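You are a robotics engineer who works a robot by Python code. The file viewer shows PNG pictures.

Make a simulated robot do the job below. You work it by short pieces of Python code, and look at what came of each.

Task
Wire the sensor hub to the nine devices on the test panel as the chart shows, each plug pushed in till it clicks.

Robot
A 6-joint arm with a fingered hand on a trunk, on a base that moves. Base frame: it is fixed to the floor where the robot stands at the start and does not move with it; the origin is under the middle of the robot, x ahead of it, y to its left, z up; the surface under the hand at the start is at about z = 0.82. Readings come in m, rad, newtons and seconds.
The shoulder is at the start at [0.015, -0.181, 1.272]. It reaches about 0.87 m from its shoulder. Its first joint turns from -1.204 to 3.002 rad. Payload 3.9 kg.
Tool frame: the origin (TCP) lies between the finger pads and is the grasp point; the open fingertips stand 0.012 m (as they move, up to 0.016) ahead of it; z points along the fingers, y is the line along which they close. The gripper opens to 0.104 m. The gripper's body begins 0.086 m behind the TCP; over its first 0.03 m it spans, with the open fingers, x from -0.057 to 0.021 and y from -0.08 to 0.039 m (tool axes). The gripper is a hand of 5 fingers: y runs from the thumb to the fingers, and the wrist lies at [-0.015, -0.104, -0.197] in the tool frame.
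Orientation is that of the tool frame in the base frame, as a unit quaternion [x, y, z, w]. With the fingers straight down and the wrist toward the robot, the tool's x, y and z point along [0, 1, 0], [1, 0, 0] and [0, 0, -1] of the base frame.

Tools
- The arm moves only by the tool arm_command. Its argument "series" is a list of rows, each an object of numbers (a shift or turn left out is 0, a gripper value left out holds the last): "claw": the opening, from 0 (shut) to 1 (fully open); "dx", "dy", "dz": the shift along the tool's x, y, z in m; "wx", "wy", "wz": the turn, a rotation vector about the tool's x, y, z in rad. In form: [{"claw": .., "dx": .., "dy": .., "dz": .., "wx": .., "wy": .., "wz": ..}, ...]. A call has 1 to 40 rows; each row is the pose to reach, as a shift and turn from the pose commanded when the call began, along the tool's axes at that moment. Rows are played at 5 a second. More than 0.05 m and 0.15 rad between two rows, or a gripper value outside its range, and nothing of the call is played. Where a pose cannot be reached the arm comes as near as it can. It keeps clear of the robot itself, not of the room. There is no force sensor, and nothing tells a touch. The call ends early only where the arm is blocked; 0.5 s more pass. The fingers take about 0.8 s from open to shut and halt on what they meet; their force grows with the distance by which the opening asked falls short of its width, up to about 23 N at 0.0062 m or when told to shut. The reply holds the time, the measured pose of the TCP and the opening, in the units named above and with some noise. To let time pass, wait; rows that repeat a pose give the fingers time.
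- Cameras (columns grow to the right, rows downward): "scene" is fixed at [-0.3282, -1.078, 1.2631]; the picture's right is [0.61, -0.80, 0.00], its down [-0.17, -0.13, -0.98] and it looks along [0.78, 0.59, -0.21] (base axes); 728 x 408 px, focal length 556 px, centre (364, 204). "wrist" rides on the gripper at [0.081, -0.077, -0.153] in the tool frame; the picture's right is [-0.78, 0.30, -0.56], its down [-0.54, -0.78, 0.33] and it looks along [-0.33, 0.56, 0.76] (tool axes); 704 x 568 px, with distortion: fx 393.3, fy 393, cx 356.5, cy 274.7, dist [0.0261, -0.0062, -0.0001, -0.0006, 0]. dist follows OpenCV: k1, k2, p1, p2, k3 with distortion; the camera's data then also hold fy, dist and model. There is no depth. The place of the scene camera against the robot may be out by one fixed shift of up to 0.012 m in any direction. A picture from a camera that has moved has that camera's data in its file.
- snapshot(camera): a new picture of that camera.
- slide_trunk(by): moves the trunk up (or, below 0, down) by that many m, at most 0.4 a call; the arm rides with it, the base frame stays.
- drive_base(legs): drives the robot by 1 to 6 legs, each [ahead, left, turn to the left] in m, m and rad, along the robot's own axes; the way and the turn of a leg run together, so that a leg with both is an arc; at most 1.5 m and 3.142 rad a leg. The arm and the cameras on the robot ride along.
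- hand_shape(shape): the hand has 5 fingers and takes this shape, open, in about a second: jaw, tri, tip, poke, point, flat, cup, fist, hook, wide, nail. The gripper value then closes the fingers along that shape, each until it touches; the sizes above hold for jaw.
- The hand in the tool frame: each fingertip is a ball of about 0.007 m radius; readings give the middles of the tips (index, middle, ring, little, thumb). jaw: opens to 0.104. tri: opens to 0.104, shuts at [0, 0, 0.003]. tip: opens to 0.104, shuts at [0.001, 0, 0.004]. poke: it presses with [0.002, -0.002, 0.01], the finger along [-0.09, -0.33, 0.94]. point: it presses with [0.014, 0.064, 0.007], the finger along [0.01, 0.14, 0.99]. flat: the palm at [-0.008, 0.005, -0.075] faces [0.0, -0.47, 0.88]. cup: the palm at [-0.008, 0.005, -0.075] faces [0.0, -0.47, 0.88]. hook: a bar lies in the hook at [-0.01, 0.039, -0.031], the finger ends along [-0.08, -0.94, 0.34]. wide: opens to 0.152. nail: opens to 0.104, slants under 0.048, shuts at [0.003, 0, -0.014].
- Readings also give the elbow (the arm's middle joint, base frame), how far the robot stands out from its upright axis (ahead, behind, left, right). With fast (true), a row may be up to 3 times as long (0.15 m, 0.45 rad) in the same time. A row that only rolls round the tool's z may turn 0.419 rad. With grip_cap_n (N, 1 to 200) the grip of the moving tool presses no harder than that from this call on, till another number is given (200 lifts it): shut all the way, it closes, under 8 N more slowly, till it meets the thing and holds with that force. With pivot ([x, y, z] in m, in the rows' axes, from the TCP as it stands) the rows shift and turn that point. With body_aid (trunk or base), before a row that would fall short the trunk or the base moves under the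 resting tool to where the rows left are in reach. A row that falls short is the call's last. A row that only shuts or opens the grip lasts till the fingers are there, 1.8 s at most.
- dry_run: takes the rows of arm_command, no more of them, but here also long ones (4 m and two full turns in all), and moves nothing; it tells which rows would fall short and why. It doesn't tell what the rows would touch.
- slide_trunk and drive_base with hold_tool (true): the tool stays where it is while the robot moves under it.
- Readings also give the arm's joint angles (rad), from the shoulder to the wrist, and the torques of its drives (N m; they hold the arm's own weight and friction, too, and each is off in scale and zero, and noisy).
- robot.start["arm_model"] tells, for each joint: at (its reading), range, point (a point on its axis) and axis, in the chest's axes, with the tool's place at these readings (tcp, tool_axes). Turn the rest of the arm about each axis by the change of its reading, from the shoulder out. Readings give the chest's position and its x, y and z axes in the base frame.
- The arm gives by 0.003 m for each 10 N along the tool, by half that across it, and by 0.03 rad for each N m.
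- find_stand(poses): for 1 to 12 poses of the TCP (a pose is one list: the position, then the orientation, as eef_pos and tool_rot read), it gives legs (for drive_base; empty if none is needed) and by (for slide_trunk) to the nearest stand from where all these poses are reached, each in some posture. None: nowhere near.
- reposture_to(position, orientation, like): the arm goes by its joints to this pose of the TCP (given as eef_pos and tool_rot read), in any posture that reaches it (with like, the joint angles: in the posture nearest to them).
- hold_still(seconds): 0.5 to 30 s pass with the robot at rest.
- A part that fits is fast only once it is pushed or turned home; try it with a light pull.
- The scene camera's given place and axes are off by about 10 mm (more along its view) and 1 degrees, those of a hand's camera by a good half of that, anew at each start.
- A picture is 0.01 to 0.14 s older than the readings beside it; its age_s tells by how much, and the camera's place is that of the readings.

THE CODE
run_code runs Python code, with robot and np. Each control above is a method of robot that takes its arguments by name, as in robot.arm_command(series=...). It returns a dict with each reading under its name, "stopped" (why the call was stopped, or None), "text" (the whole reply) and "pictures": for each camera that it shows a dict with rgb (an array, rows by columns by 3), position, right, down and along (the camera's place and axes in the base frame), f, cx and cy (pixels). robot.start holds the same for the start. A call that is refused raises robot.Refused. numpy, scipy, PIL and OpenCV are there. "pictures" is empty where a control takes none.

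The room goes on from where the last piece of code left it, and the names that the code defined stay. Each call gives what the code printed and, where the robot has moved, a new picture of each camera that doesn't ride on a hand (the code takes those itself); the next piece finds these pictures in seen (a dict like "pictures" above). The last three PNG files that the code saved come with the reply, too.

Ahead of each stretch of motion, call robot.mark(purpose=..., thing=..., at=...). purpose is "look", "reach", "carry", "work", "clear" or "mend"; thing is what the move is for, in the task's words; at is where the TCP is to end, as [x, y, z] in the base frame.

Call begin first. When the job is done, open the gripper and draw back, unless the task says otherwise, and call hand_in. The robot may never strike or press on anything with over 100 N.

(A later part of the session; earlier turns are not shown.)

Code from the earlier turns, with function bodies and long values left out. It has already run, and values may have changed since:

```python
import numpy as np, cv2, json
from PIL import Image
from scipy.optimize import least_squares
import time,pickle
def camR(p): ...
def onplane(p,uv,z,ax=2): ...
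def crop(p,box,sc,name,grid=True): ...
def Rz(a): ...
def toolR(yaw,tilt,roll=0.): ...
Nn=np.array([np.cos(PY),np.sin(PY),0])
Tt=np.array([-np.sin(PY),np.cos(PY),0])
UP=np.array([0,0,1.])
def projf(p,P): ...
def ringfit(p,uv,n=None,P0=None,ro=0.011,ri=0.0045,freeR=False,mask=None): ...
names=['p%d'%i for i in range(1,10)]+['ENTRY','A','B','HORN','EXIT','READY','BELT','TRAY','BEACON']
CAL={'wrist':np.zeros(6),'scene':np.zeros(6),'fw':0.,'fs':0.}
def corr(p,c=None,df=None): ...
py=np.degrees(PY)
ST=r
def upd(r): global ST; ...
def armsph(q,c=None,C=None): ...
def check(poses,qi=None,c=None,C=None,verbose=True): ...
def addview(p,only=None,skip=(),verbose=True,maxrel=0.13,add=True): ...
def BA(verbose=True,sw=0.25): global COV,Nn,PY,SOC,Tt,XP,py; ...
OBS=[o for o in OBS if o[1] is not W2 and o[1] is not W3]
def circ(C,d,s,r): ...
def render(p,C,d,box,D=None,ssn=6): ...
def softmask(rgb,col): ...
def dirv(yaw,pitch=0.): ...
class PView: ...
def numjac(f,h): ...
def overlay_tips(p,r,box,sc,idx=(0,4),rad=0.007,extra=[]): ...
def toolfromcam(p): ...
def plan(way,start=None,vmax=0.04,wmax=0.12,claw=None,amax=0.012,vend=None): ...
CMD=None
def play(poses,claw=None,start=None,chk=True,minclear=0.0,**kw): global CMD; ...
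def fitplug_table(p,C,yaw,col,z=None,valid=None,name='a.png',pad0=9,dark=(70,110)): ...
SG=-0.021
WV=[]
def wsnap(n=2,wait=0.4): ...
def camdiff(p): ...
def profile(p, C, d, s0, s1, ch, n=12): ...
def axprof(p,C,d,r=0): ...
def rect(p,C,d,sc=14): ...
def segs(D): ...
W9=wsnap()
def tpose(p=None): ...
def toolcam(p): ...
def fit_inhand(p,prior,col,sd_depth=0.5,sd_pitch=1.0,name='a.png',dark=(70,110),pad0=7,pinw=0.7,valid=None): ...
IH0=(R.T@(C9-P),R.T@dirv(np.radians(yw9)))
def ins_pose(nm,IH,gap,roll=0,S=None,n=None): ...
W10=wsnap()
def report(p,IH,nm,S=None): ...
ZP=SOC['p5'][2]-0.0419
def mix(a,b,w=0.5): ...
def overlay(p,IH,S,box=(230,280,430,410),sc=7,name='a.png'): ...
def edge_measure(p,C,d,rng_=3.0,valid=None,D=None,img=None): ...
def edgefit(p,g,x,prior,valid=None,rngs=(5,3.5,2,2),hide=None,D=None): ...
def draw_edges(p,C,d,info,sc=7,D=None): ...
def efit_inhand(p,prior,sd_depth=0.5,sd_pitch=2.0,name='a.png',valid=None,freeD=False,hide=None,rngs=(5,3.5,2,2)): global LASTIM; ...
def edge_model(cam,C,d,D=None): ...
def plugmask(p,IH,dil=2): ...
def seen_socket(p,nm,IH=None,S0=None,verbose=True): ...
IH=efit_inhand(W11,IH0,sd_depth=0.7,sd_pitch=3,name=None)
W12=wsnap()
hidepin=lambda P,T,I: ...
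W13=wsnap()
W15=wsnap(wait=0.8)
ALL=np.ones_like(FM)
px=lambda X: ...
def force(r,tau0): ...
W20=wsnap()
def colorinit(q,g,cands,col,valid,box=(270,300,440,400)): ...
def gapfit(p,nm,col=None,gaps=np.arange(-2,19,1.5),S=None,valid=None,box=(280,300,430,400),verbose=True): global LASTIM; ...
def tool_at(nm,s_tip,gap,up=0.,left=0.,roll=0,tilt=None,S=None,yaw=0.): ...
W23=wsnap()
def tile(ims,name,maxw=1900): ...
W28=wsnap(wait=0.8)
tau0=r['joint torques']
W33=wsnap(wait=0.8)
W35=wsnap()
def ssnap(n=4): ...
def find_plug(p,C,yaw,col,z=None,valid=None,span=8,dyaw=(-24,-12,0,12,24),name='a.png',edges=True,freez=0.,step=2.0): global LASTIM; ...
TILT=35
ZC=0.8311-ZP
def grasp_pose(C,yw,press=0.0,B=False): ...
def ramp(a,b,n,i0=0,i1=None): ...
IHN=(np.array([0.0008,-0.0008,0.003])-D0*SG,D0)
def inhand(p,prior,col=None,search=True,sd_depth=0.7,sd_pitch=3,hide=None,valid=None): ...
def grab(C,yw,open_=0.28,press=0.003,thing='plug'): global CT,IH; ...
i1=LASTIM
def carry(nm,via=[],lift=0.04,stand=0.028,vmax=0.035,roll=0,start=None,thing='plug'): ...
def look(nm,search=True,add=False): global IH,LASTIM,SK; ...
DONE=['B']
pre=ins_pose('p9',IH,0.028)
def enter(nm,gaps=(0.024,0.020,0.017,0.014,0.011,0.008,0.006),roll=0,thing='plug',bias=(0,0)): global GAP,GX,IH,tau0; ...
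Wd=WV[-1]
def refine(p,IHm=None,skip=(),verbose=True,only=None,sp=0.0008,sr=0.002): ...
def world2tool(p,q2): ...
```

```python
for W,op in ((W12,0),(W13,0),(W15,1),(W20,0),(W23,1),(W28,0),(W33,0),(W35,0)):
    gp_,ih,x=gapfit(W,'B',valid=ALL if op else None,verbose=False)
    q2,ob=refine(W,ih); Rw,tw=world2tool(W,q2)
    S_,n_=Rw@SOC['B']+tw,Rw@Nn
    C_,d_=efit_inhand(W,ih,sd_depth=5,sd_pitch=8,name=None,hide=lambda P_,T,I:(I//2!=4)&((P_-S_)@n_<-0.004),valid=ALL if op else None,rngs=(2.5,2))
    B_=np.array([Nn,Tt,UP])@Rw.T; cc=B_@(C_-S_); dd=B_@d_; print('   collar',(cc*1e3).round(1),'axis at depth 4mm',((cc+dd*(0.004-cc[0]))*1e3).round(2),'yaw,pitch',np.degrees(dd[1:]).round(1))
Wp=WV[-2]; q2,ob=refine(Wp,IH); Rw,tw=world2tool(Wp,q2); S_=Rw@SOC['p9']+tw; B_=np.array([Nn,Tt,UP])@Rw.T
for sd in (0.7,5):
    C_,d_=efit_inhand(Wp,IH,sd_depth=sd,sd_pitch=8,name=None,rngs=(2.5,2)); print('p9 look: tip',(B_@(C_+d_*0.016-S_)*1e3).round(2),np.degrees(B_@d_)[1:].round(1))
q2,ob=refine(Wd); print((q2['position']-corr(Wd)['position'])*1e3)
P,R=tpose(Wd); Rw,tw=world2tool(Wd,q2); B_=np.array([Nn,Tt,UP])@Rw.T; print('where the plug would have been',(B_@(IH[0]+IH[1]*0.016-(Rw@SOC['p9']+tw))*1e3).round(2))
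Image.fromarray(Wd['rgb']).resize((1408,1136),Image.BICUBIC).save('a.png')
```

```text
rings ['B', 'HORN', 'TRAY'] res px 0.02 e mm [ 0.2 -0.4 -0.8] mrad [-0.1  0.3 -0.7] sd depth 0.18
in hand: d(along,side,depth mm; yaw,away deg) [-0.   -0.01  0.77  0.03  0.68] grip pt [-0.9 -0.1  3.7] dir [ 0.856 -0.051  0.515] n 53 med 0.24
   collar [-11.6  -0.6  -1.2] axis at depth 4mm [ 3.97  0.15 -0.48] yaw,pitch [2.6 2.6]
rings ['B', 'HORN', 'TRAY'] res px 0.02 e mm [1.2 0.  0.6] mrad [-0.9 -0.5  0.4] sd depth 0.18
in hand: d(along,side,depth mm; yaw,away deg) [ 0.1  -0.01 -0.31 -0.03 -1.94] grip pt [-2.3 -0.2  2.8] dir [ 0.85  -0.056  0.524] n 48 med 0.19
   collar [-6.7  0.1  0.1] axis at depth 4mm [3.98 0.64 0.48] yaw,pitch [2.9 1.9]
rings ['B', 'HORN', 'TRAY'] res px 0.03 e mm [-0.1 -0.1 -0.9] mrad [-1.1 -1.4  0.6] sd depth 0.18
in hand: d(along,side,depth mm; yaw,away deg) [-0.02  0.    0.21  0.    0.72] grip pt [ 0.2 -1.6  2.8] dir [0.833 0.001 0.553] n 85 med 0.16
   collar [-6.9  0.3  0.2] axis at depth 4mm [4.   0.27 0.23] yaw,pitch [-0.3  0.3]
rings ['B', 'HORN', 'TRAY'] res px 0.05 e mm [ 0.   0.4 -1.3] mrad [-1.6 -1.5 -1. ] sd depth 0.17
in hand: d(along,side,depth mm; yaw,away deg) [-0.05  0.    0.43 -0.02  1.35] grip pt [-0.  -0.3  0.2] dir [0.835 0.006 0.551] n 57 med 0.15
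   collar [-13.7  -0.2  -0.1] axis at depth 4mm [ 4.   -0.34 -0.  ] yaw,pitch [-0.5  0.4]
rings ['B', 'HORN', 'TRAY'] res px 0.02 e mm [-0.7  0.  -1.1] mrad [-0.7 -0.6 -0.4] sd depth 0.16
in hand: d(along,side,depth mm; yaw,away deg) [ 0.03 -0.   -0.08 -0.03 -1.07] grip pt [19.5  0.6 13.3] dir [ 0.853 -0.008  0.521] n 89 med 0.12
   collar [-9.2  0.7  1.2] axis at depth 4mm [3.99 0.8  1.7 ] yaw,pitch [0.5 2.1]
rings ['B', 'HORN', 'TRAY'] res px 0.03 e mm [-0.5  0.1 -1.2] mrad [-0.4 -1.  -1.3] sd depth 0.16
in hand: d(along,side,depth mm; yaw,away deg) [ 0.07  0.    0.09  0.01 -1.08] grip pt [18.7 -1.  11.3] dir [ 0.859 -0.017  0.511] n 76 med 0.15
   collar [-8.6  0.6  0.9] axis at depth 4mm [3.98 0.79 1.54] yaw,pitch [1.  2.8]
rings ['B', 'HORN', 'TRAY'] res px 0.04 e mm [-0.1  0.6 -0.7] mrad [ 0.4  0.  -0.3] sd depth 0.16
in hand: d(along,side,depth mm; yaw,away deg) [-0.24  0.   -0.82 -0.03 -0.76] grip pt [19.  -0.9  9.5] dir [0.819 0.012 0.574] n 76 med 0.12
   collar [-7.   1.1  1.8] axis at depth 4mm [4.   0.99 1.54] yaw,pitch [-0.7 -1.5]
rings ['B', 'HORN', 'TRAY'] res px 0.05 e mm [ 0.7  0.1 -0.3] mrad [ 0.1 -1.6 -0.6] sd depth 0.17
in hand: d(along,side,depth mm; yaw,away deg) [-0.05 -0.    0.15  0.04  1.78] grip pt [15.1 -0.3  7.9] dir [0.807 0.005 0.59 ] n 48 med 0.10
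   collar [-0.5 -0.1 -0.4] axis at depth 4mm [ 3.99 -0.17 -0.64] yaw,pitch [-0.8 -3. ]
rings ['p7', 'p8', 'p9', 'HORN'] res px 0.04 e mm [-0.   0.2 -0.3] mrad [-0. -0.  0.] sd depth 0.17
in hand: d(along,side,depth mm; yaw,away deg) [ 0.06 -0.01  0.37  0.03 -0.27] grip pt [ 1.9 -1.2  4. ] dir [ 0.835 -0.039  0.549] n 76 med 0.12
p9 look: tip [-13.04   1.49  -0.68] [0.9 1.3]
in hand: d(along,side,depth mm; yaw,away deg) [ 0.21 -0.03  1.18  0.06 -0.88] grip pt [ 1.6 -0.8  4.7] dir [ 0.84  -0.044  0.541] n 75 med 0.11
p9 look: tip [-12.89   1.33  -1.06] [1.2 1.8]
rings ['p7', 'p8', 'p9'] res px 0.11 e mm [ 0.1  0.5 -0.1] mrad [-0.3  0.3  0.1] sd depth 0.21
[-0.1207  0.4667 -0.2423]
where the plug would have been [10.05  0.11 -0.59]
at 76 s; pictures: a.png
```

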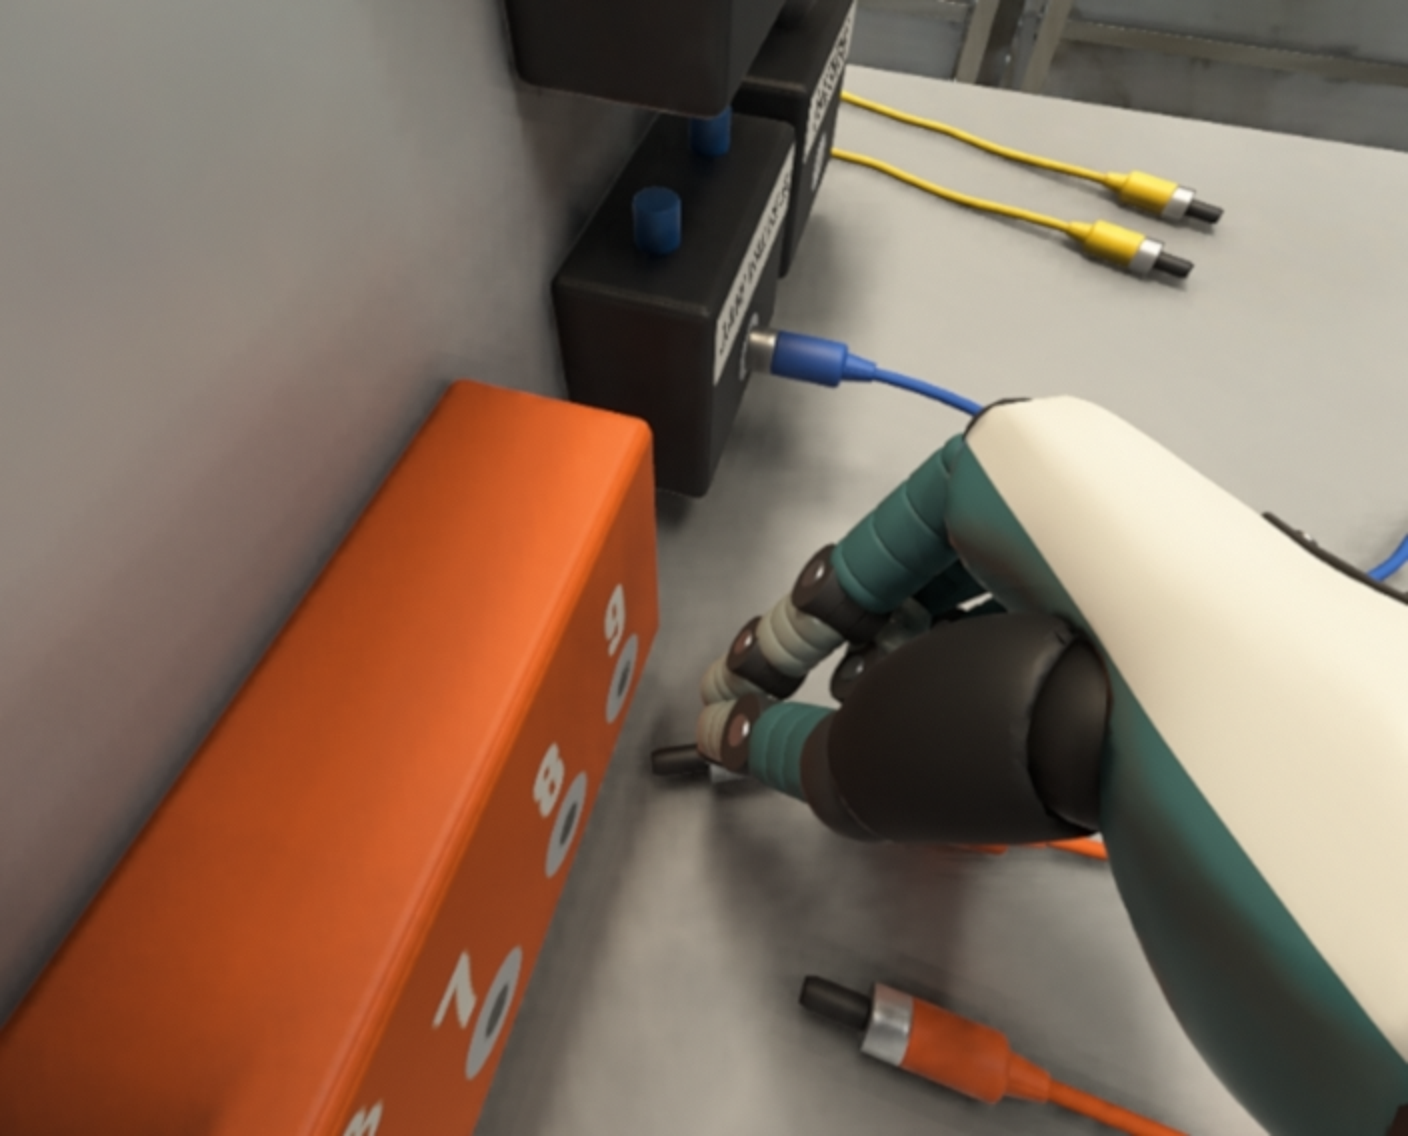

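```python
L=[W9,W10,WV[-3],WV[-2]]
for W in L: print(W['st']['finger_gap'],W['st']['fingertips'])
a=np.concatenate([crop(W,(320,280,450,420),7,None) for W in L[:2]],1); b=np.concatenate([crop(W,(320,280,450,420),7,None) for W in L[2:]],1)
Image.fromarray(a).save('a.png');Image.fromarray(b).save('b.png')
for W,pr in zip(L,[IH0,IH0,IH,IH]): efit_inhand(W,pr,sd_depth=5,sd_pitch=8,name=None)
```

```text
0.0096 [[0.0013, 0.0099, 0.0042], [-0.0092, -0.003, -0.0507], [-0.0241, -0.0069, -0.0591], [-0.0362, -0.0083, -0.0647], [0.0012, -0.0132, 0.0039]]
0.0095 [[0.001, 0.0117, 0.0043], [-0.0087, -0.0036, -0.0582], [-0.0255, -0.0046, -0.0656], [-0.0367, -0.0057, -0.0701], [0.0008, -0.0125, 0.0028]]
0.0188 [[0.0024, 0.011, 0.0038], [-0.0088, -0.0032, -0.0558], [-0.025, -0.007, -0.0629], [-0.0364, -0.0072, -0.0685], [0.0024, -0.0126, 0.0024]]
0.0136 [[0.002, 0.011, 0.0032], [-0.0079, -0.0016, -0.0575], [-0.0254, -0.0047, -0.0647], [-0.0368, -0.006, -0.0703], [0.0011, -0.0127, 0.0012]]
in hand: d(along,side,depth mm; yaw,away deg) [-0.17  0.08 -0.18 -1.15  0.1 ] grip pt [ 0.8 -1.4  2.9] dir [0.817 0.001 0.577] n 75 med 0.14
in hand: d(along,side,depth mm; yaw,away deg) [-0.42 -0.03  0.57  0.   -2.32] grip pt [ 0.2 -1.   3.3] dir [ 0.834 -0.034  0.551] n 74 med 0.11
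in hand: d(along,side,depth mm; yaw,away deg) [ 0.01 -1.12 -1.09 -0.29  1.33] grip pt [ 2.8 -0.7  2.5] dir [ 0.822 -0.023  0.569] n 76 med 0.11
in hand: d(along,side,depth mm; yaw,away deg) [ 0.2  -0.02  1.14  0.06 -0.86] grip pt [ 1.6 -0.8  4.7] dir [ 0.84  -0.044  0.541] n 75 med 0.12
at 76 s; pictures: a.png, b.png
```

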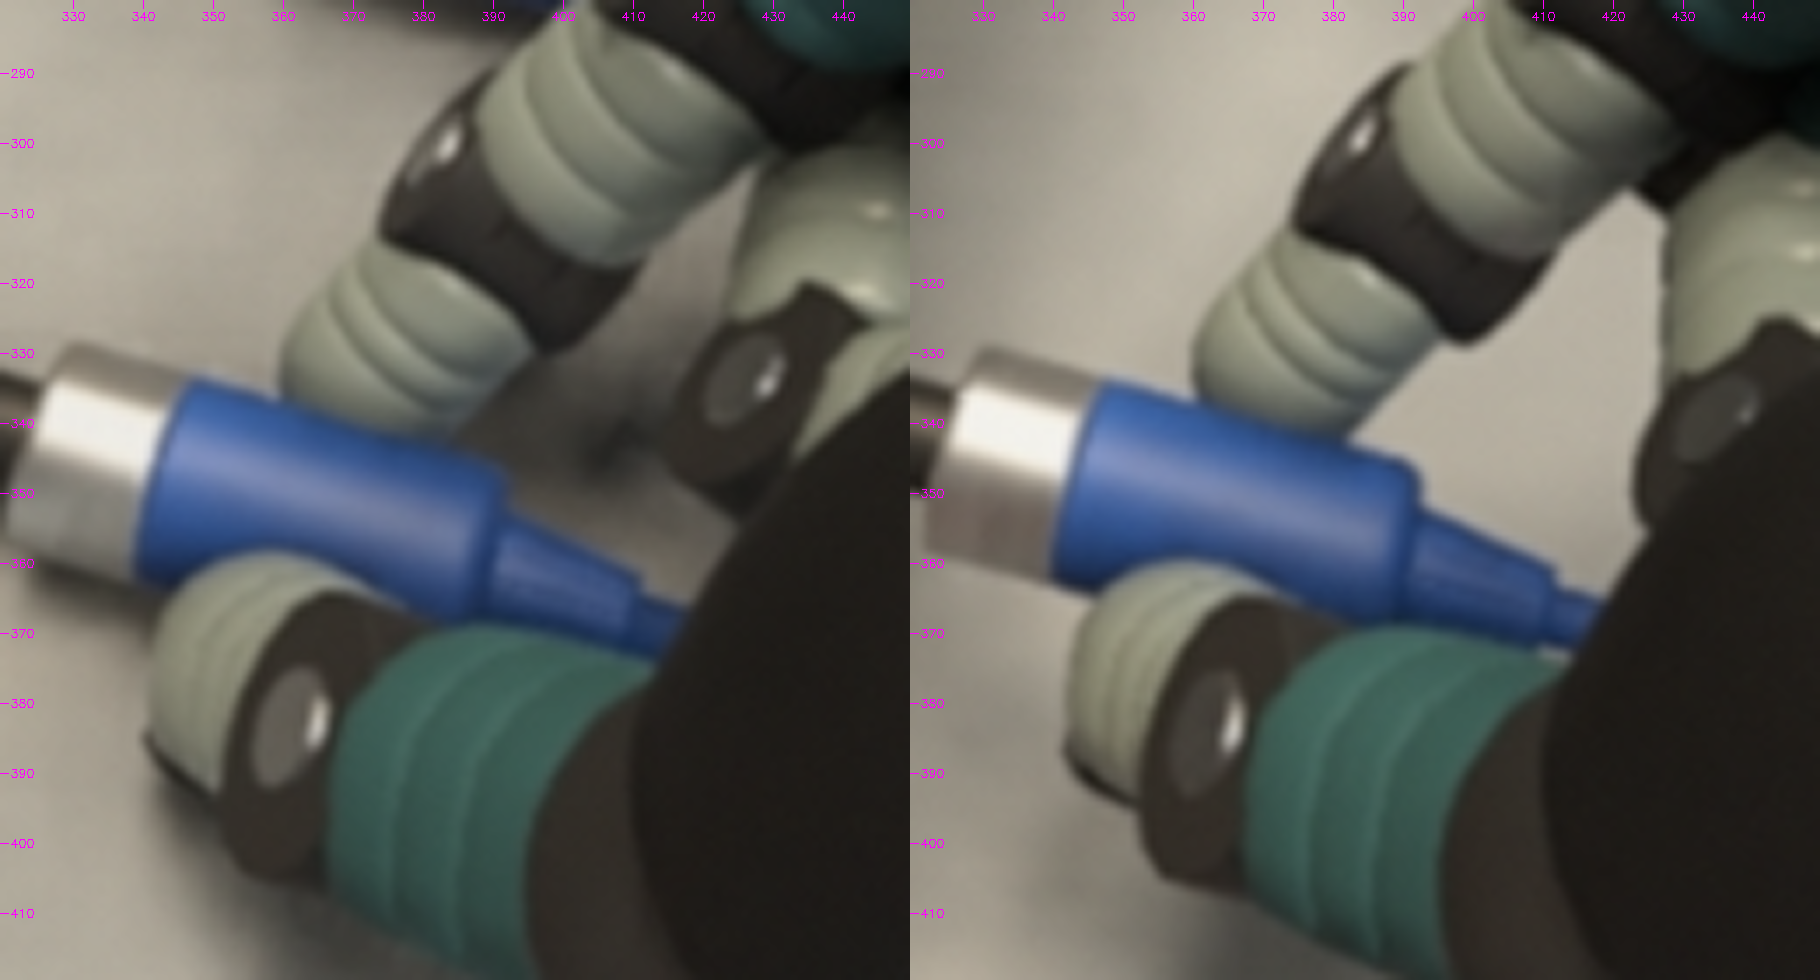

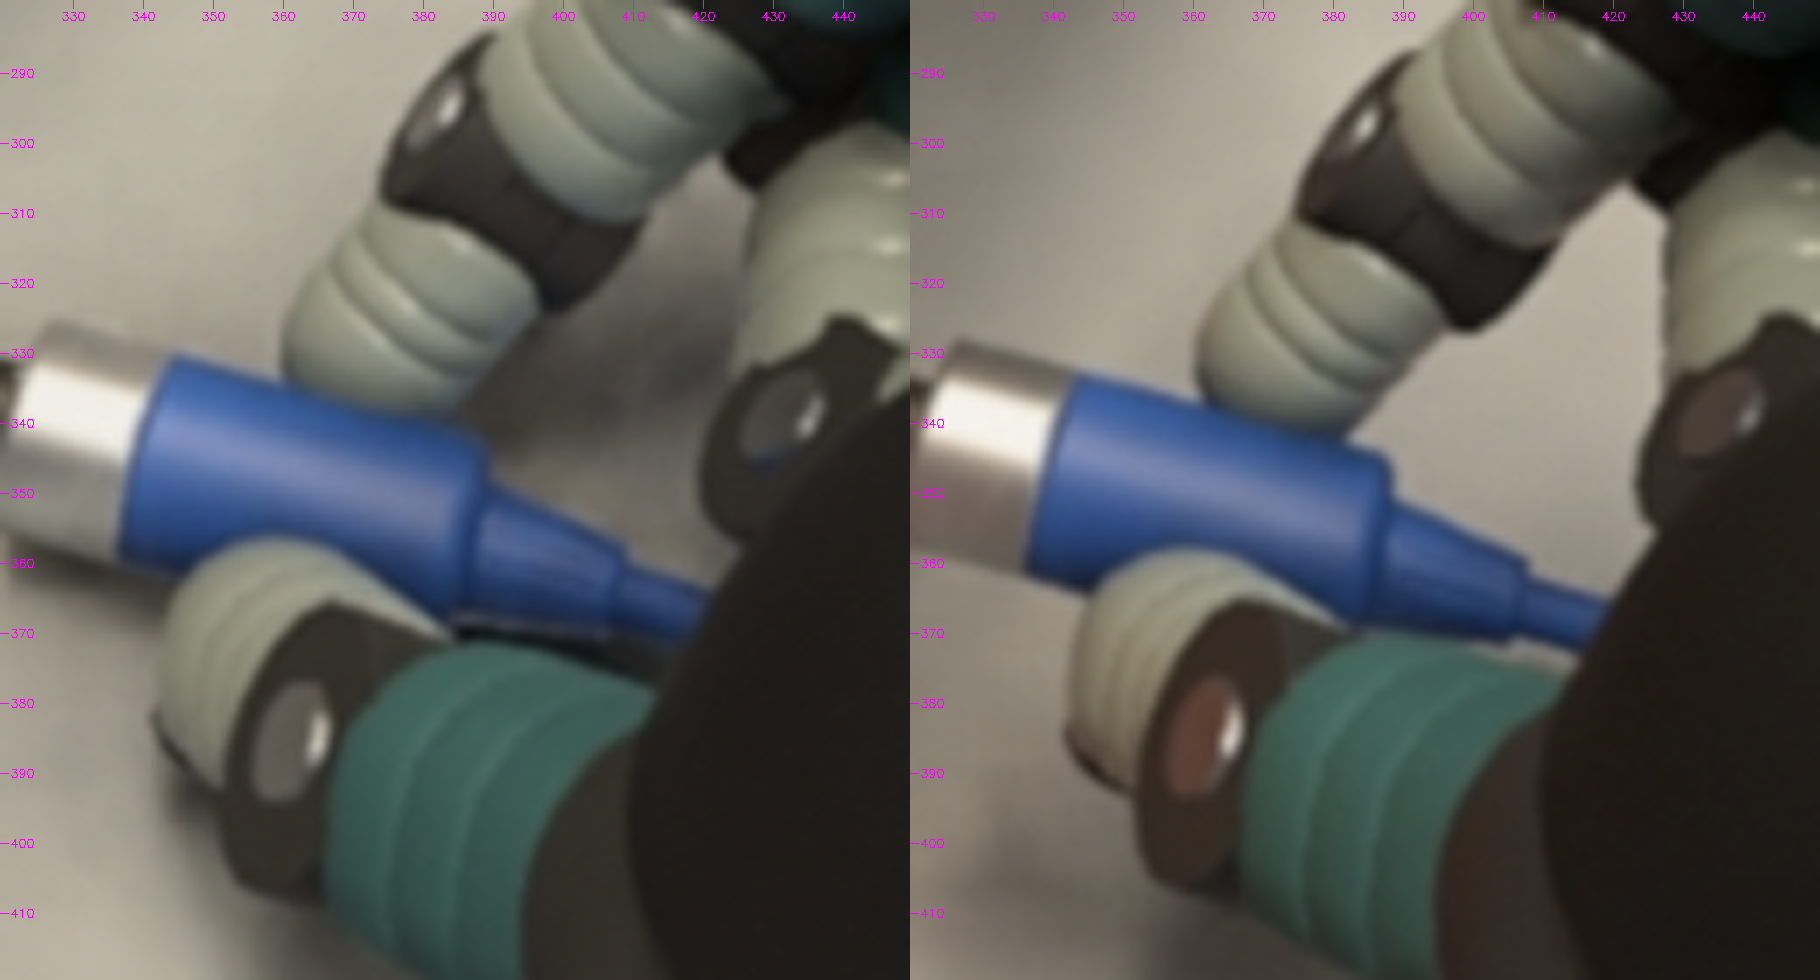

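```python
C=np.array([0.6455,-0.464,ZP]); yw=10.; gp,gR=grasp_pose(C,yw)
robot.mark(purpose='mend',thing='dropped blue plug',at=gp.tolist())
st=tpose(); ps=plan([(gp+UP*0.035,gR)],start=st,vmax=0.02,amax=0.008)
r=play(ps,start=st,claw=0.42)
W=wsnap(wait=0.7); C,yw=find_plug(W,C,yw,'blue',span=6,dyaw=(-16,-8,0,8,16),name=None,freez=2.)
tile([LASTIM,crop(W,(220,250,480,480),4,None)],'a.png')
```

```text
t 77.2 pos [ 0.6206 -0.4684  0.8663] err mm [-1.9  0.2  0.2] mrad [-4. -3. -2.] gap 0.0419
plug at [ 0.6456 -0.4635  0.8296] yaw 13.5 shift [ 0.4 -0.8  1.  -0.2] n 111 med 0.12
at 77 s; pictures: scene, a.png
```

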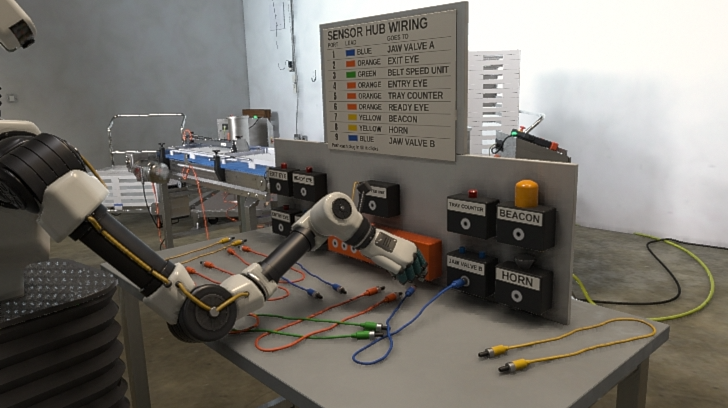

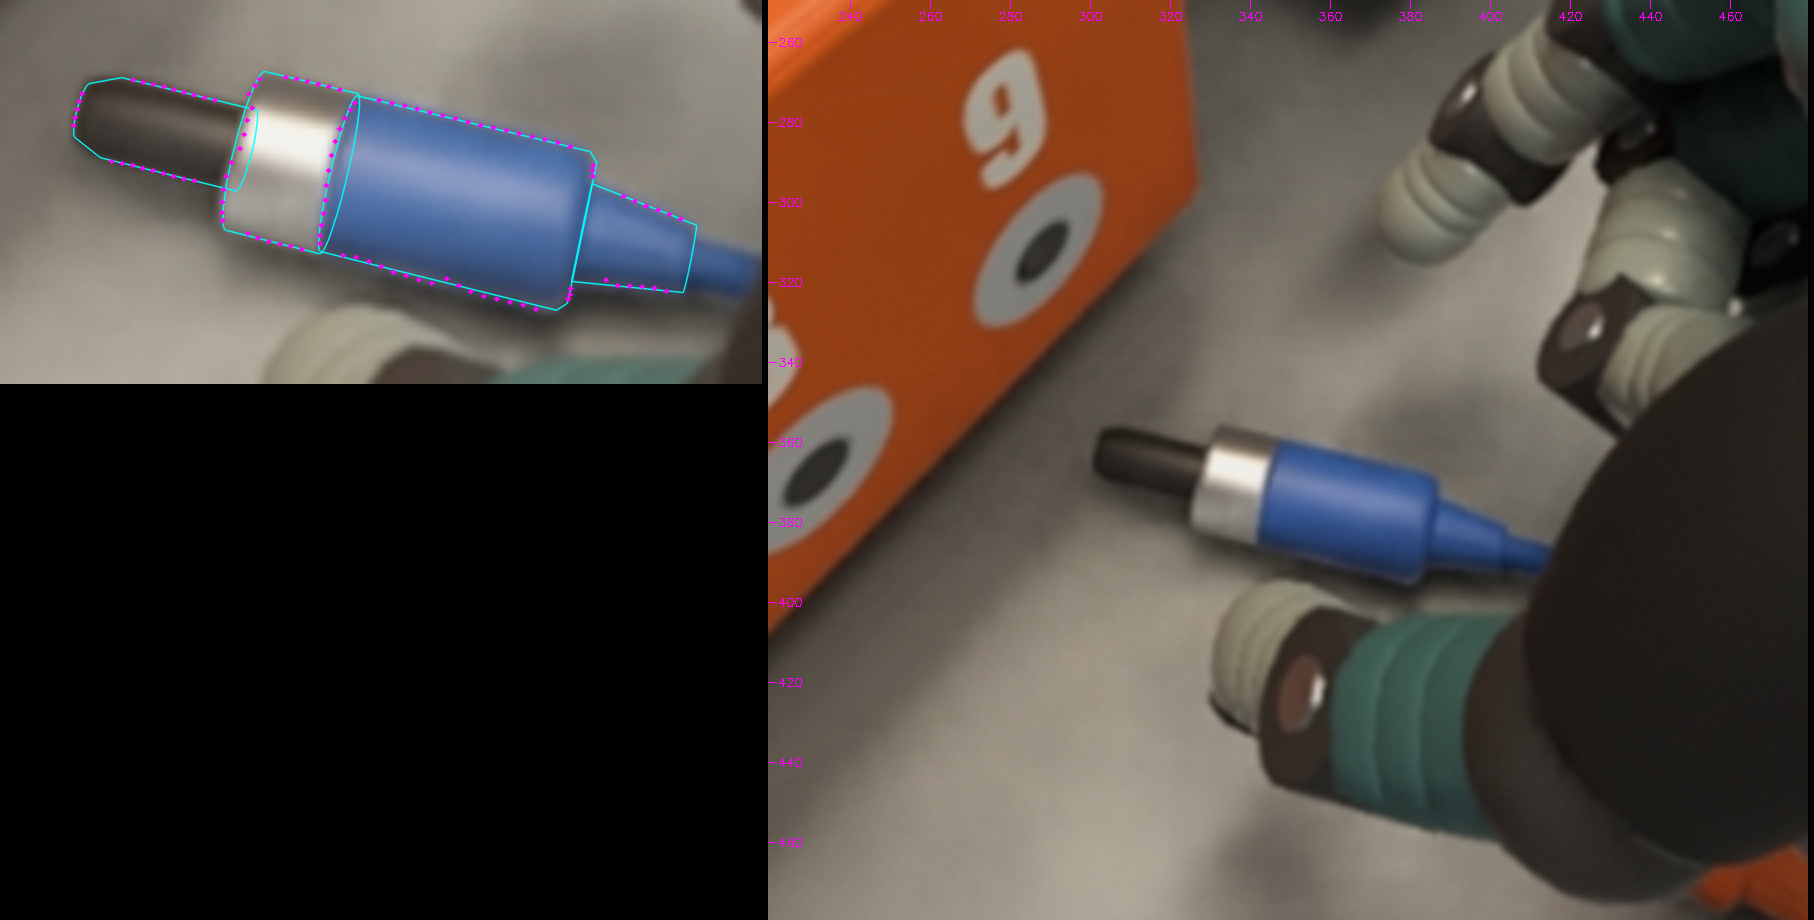

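```python
def uof(v): return (np.sin(np.radians(35))*v[0]-np.cos(np.radians(35))*v[2])*1e3
def gripinfo():
    f=ST['fingertips']; G_=IH[0]+IH[1]*SG
    print('gap',ST['finger_gap'],'index',f[0],'thumb',f[4],'u: index %.1f thumb %.1f plug %.1f'%(uof(f[0]),uof(f[4]),uof(G_)))
def grab(C,yw,open_=0.27,press=0.003,caps=(6,12)):
    global IH
    gp,gR=grasp_pose(C,yw,press); st=tpose()
    ps=plan([(gp+UP*0.012,gR),(gp,gR)],start=st,vmax=0.012,amax=0.008,vend=0.004)
    play(ps,start=st,claw=open_,minclear=-0.006); time.sleep(0.3)
    for c in caps:
        r=upd(robot.arm_command(series=[{'claw':0.0}],grip_cap_n=c)); print(c,r['time_s'],r['finger_gap'],r['fingertips'][0],r['fingertips'][4]); time.sleep(0.3)
    W=wsnap(); P,R=tpose(); print('height over nominal contact mm %.1f'%((P[2]-ZP-ZC)*1e3))
    IH=inhand(W,IHN,sd_depth=2); gripinfo(); return r
r=grab(C,yw); tile([LASTIM,crop(WV[-1],(320,280,450,420),5,None)],'a.png')
```

```text
t 78.5 pos [ 0.6208 -0.4703  0.8318] err mm [-2.2 -0.8  3.7] mrad [ 0. -5. -0.] gap 0.0303
6 79.2 0.0209 [0.0016, 0.017, 0.0039] [0.0017, -0.017, 0.0021]
12 79.9 0.0136 [0.0012, 0.0118, 0.003] [0.0025, -0.0127, 0.003]
height over nominal contact mm -1.0
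search (np.float64(0.0), -1, 3)
in hand: d(along,side,depth mm; yaw,away deg) [-0.42  0.42 -0.25 -1.66 -1.  ] grip pt [ 0.7 -0.4  2.4] dir [ 0.823 -0.029  0.568] n 72 med 0.13
gap 0.0136 index [0.0012, 0.0118, 0.003] thumb [0.0025, -0.0127, 0.003] u: index -1.8 thumb -1.0 plug -1.5
at 81 s; pictures: scene, a.png
```

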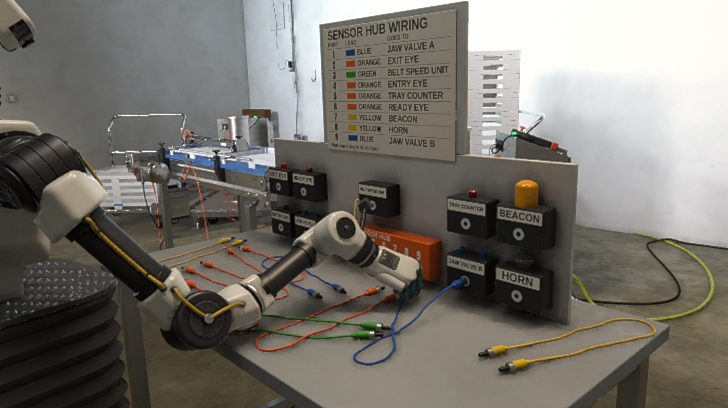

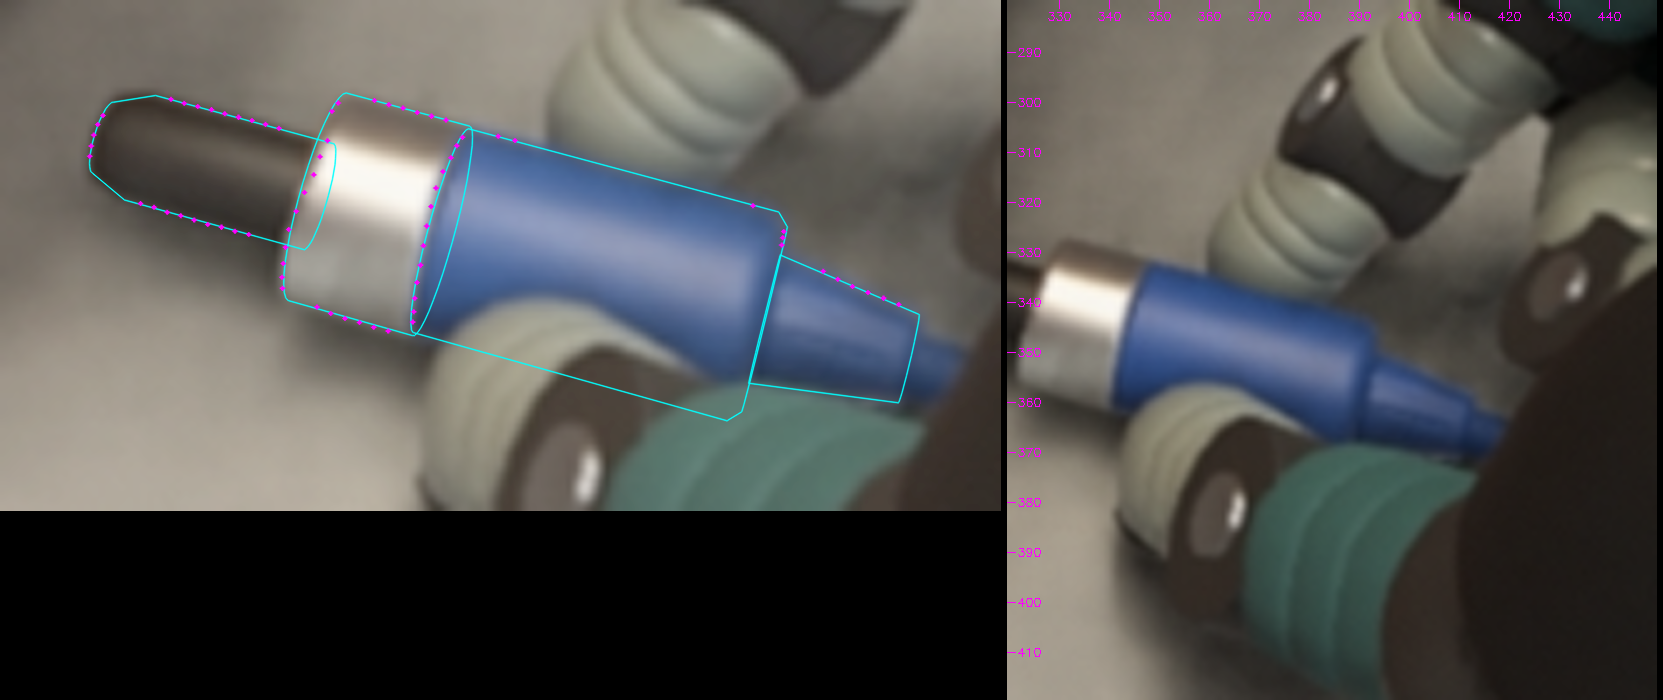

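```python
def look(nm,search=True,add=False):
    global IH,SK,TIPE
    W=wsnap(wait=0.25); IH=inhand(W,IH,search=search,sd_depth=1.5,sd_pitch=4); gripinfo()
    q2,ob=refine(W,IH,skip=DONE)
    if add:
        for k,uv in ob.items(): OBS.append(('wrist',W,k,uv))
    Rw,tw=world2tool(W,q2); P,R=toolfromcam(W); S0=P+R@(Rw@SOC[nm]+tw)
    S=seen_socket(W,nm,IH,S0=S0,verbose=False)
    if S is None: print('ring not seen')
    SK=S0 if S is None else S
    c,d=report(W,IH,nm,SK); global LASTIM; LASTIM=(255*(overlay(W,IH,SK,box=(240,285,430,405),sc=5,name=None)/255.)**0.7).astype(np.uint8)
    TIPE=(c+d*0.016)*1e3; return TIPE,d
cs=CMD; pre=ins_pose('p9',IH,0.024)
robot.mark(purpose='carry',thing='blue plug to port 9',at=ins_pose('p9',IH,0.007)[0].tolist())
ps=plan([(cs[0]+UP*0.012,cs[1]),(pre[0]-Nn*0.008,pre[1]),pre],start=cs,vmax=0.02,amax=0.007,vend=0.005)
r=play(ps,start=cs,minclear=-0.006); e,d=look('p9'); tile([LASTIM],'a.png')
```

```text
t 82.8 pos [ 0.6215 -0.4568  0.8741] err mm [-0.4  0.9  2. ] mrad [ 4. -0.  2.] gap 0.0122
in hand: d(along,side,depth mm; yaw,away deg) [ 0.08  0.31  1.22 -0.66 -1.84] grip pt [ 0.1 -0.1  3.4] dir [ 0.841 -0.031  0.539] n 72 med 0.13
gap 0.0122 index [0.0011, 0.0117, 0.0034] thumb [0.0009, -0.0128, 0.0024] u: index -2.2 thumb -1.4 plug -2.8
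rings ['p7', 'p8', 'p9', 'HORN'] res px 0.08 e mm [-0.1  0.3 -0.6] mrad [-2.  -1.6 -1.1] sd depth 0.17
collar (n,t,z) mm [-23.5    0.31  -0.9 ] tip [-7.51  0.37 -0.37] yaw,pitch deg [0.22 1.92]
at 83 s; pictures: scene, a.png
```

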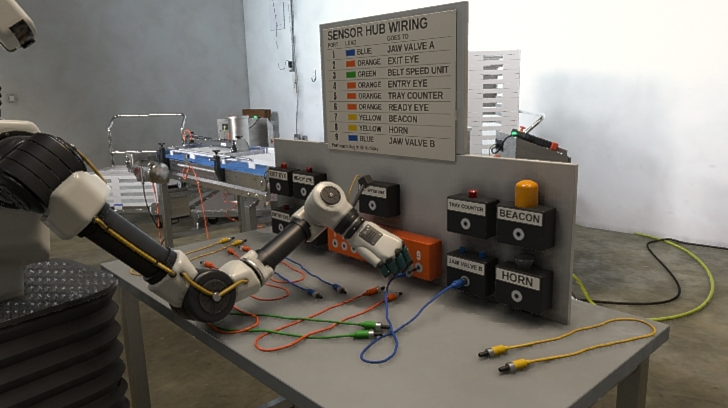

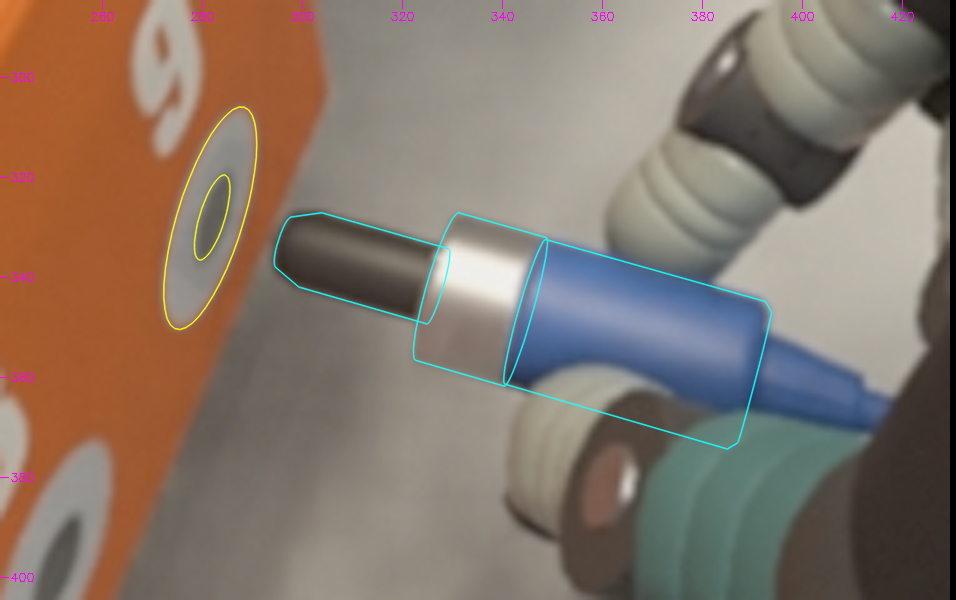

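```python
enter('p9',gaps=(0.020,0.017,0.014,0.0115),thing='blue plug into port 9'); print(ST['finger_gap']); tile([LASTIM],'a.png')
```

```text
t 84.4 pos [ 0.6319 -0.4603  0.8768] err mm [-2.1  0.4  3.6] mrad [-4. -0. -5.] gap 0.0103
force [0.4 0.6 1.2] [0.0011, 0.0117, 0.0034] [0.0009, -0.0128, 0.0024] pose err [-0.7  0.2  1.2]
gap: model 12.5 by ring 12.5 side 0.8 yaw(left+) 1.6 away -0.0 grip pt [-0.7  0.3  4.2]
0.0103
at 85 s; pictures: scene, a.png
```

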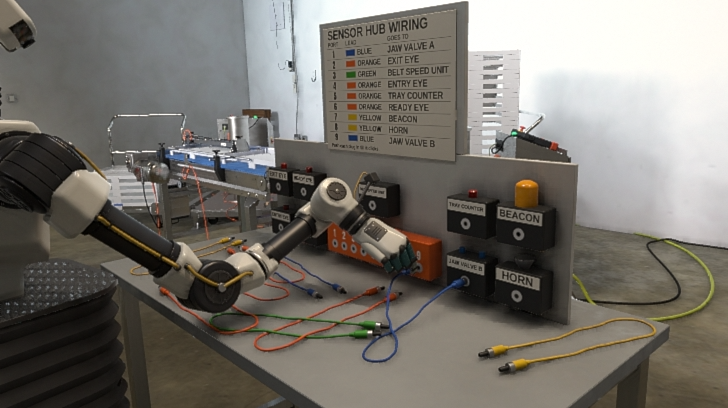

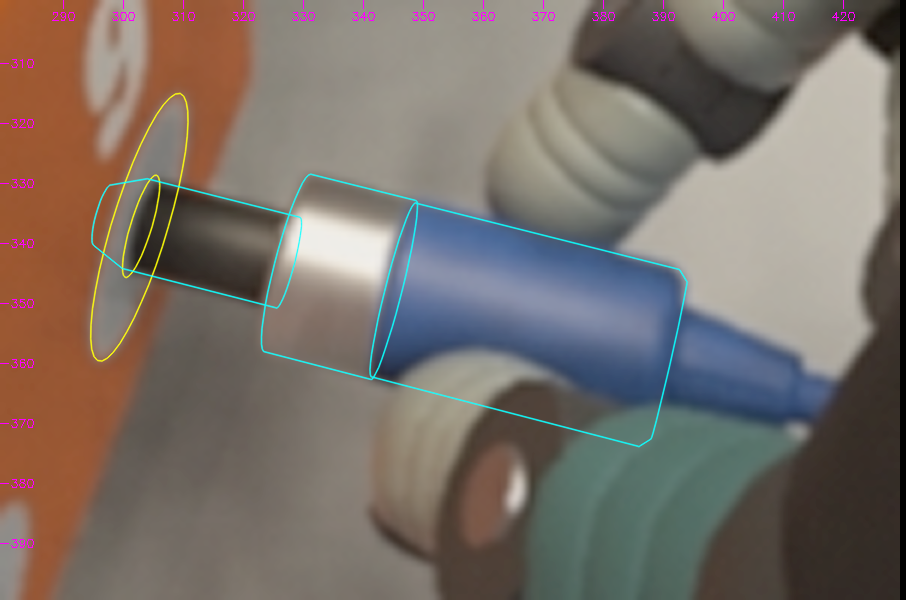

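```python
def advance(nm,dn,dt=0.,dz=0.,n=None,valid=None,box=(280,300,430,400),**kw):
    global GAP,GX,FO
    c0=CMD; n=n or max(2,int(np.ceil(abs(dn)/0.003)))
    ps=[(c0[0]+(Nn*dn+Tt*dt+UP*dz)*(k+1)/n,c0[1]) for k in range(n)]
    r=play(ps,start=c0,minclear=0.0,**kw); W=wsnap(wait=0.25); FO=force(r,tau0); print('force',FO,r['fingertips'][0],r['fingertips'][4],'pose err',(np.array([Nn,Tt,UP])@(tpose()[0]-CMD[0])*1e3).round(1))
    GAP,ih,GX=gapfit(W,nm,S=SK,valid=valid,box=box); return GAP
advance('p9',0.007,dt=0.0008,dz=-0.0012); tile([LASTIM],'a.png')
```

```text
t 86.7 pos [ 0.6364 -0.4611  0.8757] err mm [-4.6  0.1  3.7] mrad [-6.  2. -6.] gap 0.012
force [5.8 0.9 0.7] [0.0017, 0.0121, 0.0023] [0.0014, -0.0126, 0.0023] pose err [-3.  -0.4  2.3]
gap: model 10.5 by ring 10.7 side 0.7 yaw(left+) 1.4 away -2.1 grip pt [-3.5  1.   3.7]
at 87 s; pictures: scene, a.png
```

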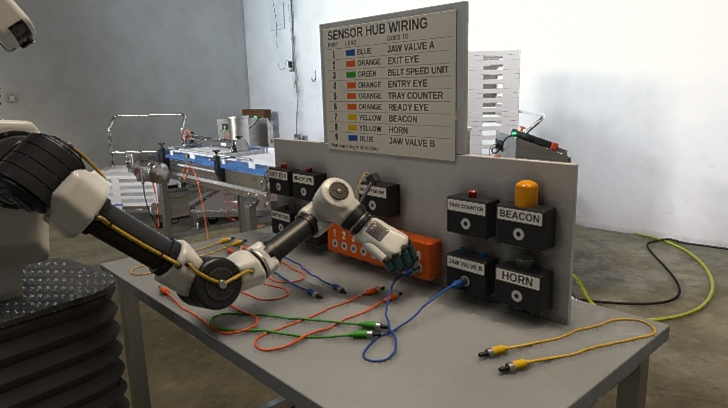

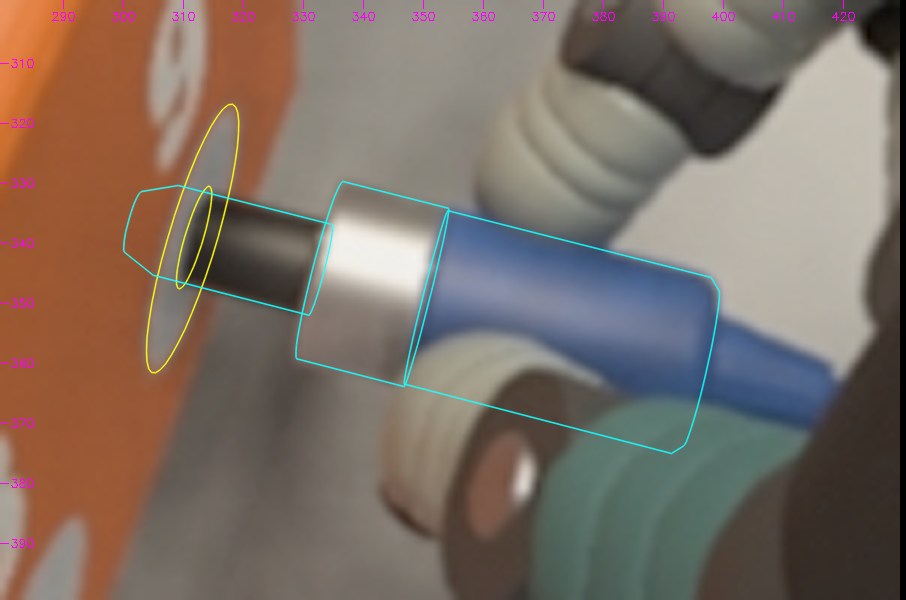

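```python
def shoulder_pose(nm,gap,u=0.0007,S=None,s=-0.0415,left=0.0):
    """socket axis passes u above the tool origin, tips s behind the collar front"""
    R=toolR(py,TILT); S=SK if S is None else S
    return S+Nn*(s-gap-0.0025)-UP*u+Tt*(left-0.0004),R
def regrip_open(nm,free_off=np.zeros(3)):
    global GAP,GX,SK
    c0=CMD; tg=shoulder_pose(nm,GAP*1e-3); tg=(tg[0]-free_off,c0[1])
    ps=[c0,c0]+plan([tg],start=c0,vmax=0.012,amax=0.006,vend=0.004)
    r=play(ps,start=c0,minclear=0.0,claw=0.2); W=wsnap(wait=0.25)
    GAP,ih,GX=gapfit(W,nm,S=SK,valid=ALL,box=(250,290,430,400))
    q2,ob=refine(W,ih,skip=DONE); Rw,tw=world2tool(W,q2); P,R=toolfromcam(W); SK=P+R@(Rw@SOC[nm]+tw)
    tg=shoulder_pose(nm,GAP*1e-3); e=np.array([Nn,Tt,UP])@(P-tg[0]); print('hand off by',(e*1e3).round(1)); return e
e=regrip_open('p9',free_off=UP*0.001); tile([LASTIM],'a.png')
```

```text
t 89.8 pos [ 0.6118 -0.4553  0.8714] err mm [-2.2  2.1  2.7] mrad [-5. -2. -3.] gap 0.0236
gap: model 10.5 by ring 11.3 side 0.5 yaw(left+) 0.4 away 1.0 grip pt [19.9 -0.2 11.7]
rings ['p7', 'p8', 'p9', 'HORN'] res px 0.15 e mm [0.3 0.4 0.4] mrad [-0.1 -0.2 -1.4] sd depth 0.17
hand off by [ 0.3  0.6 -0.5]
at 90 s; pictures: scene, a.png
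```

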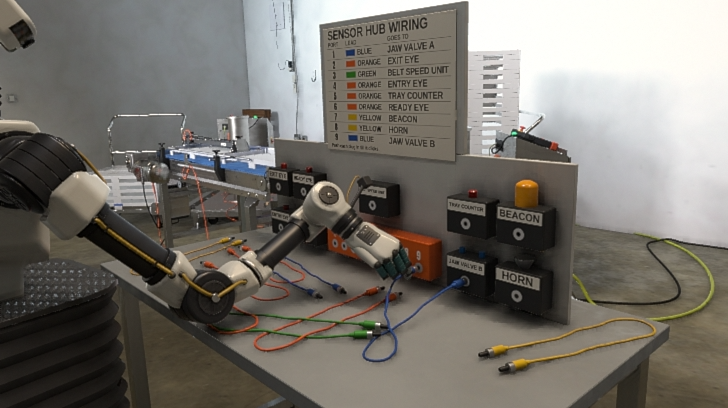

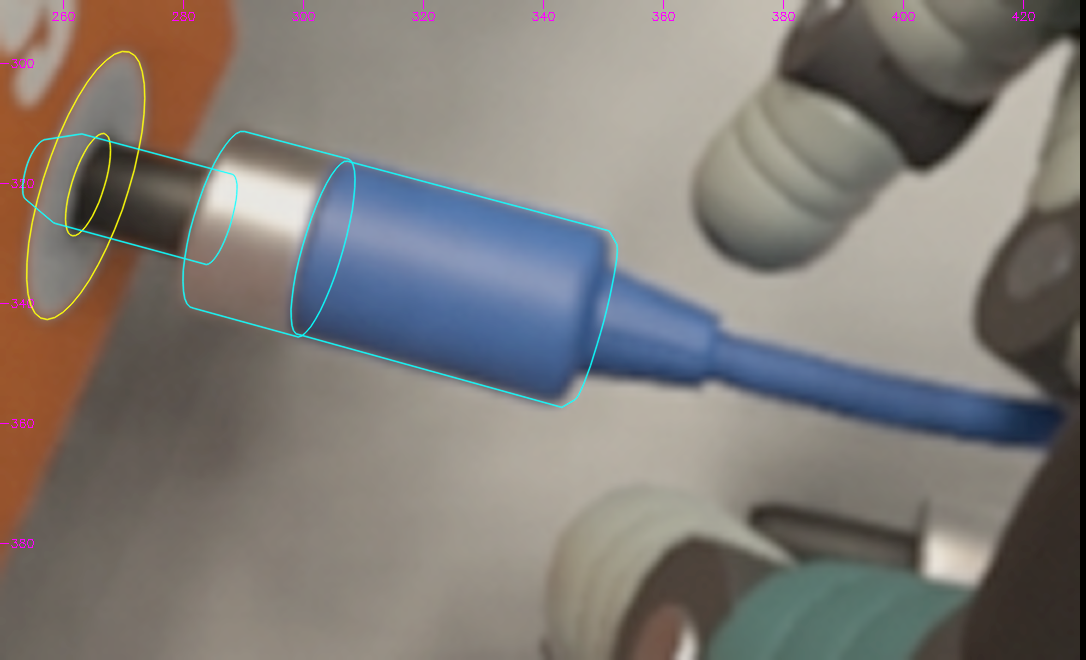

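```python
def regrip_close(e):
    global tau0
    c0=CMD; a=(c0[0]-np.array([Nn,Tt,UP]).T@e+Nn*0.0015,c0[1])
    r=play([a,a,a],start=c0,minclear=0.0,claw=0.0,grip_cap_n=10); tau0=r['joint torques']; time.sleep(0.2); print(r['fingertips'][0],r['fingertips'][4])
regrip_close(e)
advance('p9',0.016,dt=0.0012,dz=-0.0012,n=5,box=(250,290,430,400)); tile([LASTIM],'a.png')
```

```text
t 90.9 pos [ 0.613  -0.4567  0.8725] err mm [-2.1  1.4  3.3] mrad [-5. -2. -3.] gap 0.0051
[0.0009, 0.0094, 0.004] [0.0, -0.0111, 0.0028]
t 92.6 pos [ 0.6206 -0.4601  0.8699] err mm [-10.4  -0.2   1.9] mrad [ -5.  10. -14.] gap 0.0025
force [20.9  0.8 -0.6] [0.0013, 0.008, 0.0036] [-0.0044, -0.0096, 0.0018] pose err [-9.  -2.3  1.2]
gap: model 10.4 by ring 9.8 side -0.1 yaw(left+) -0.9 away -5.9 grip pt [12.4 -2.5  9.5]
at 93 s; pictures: scene, a.png
```

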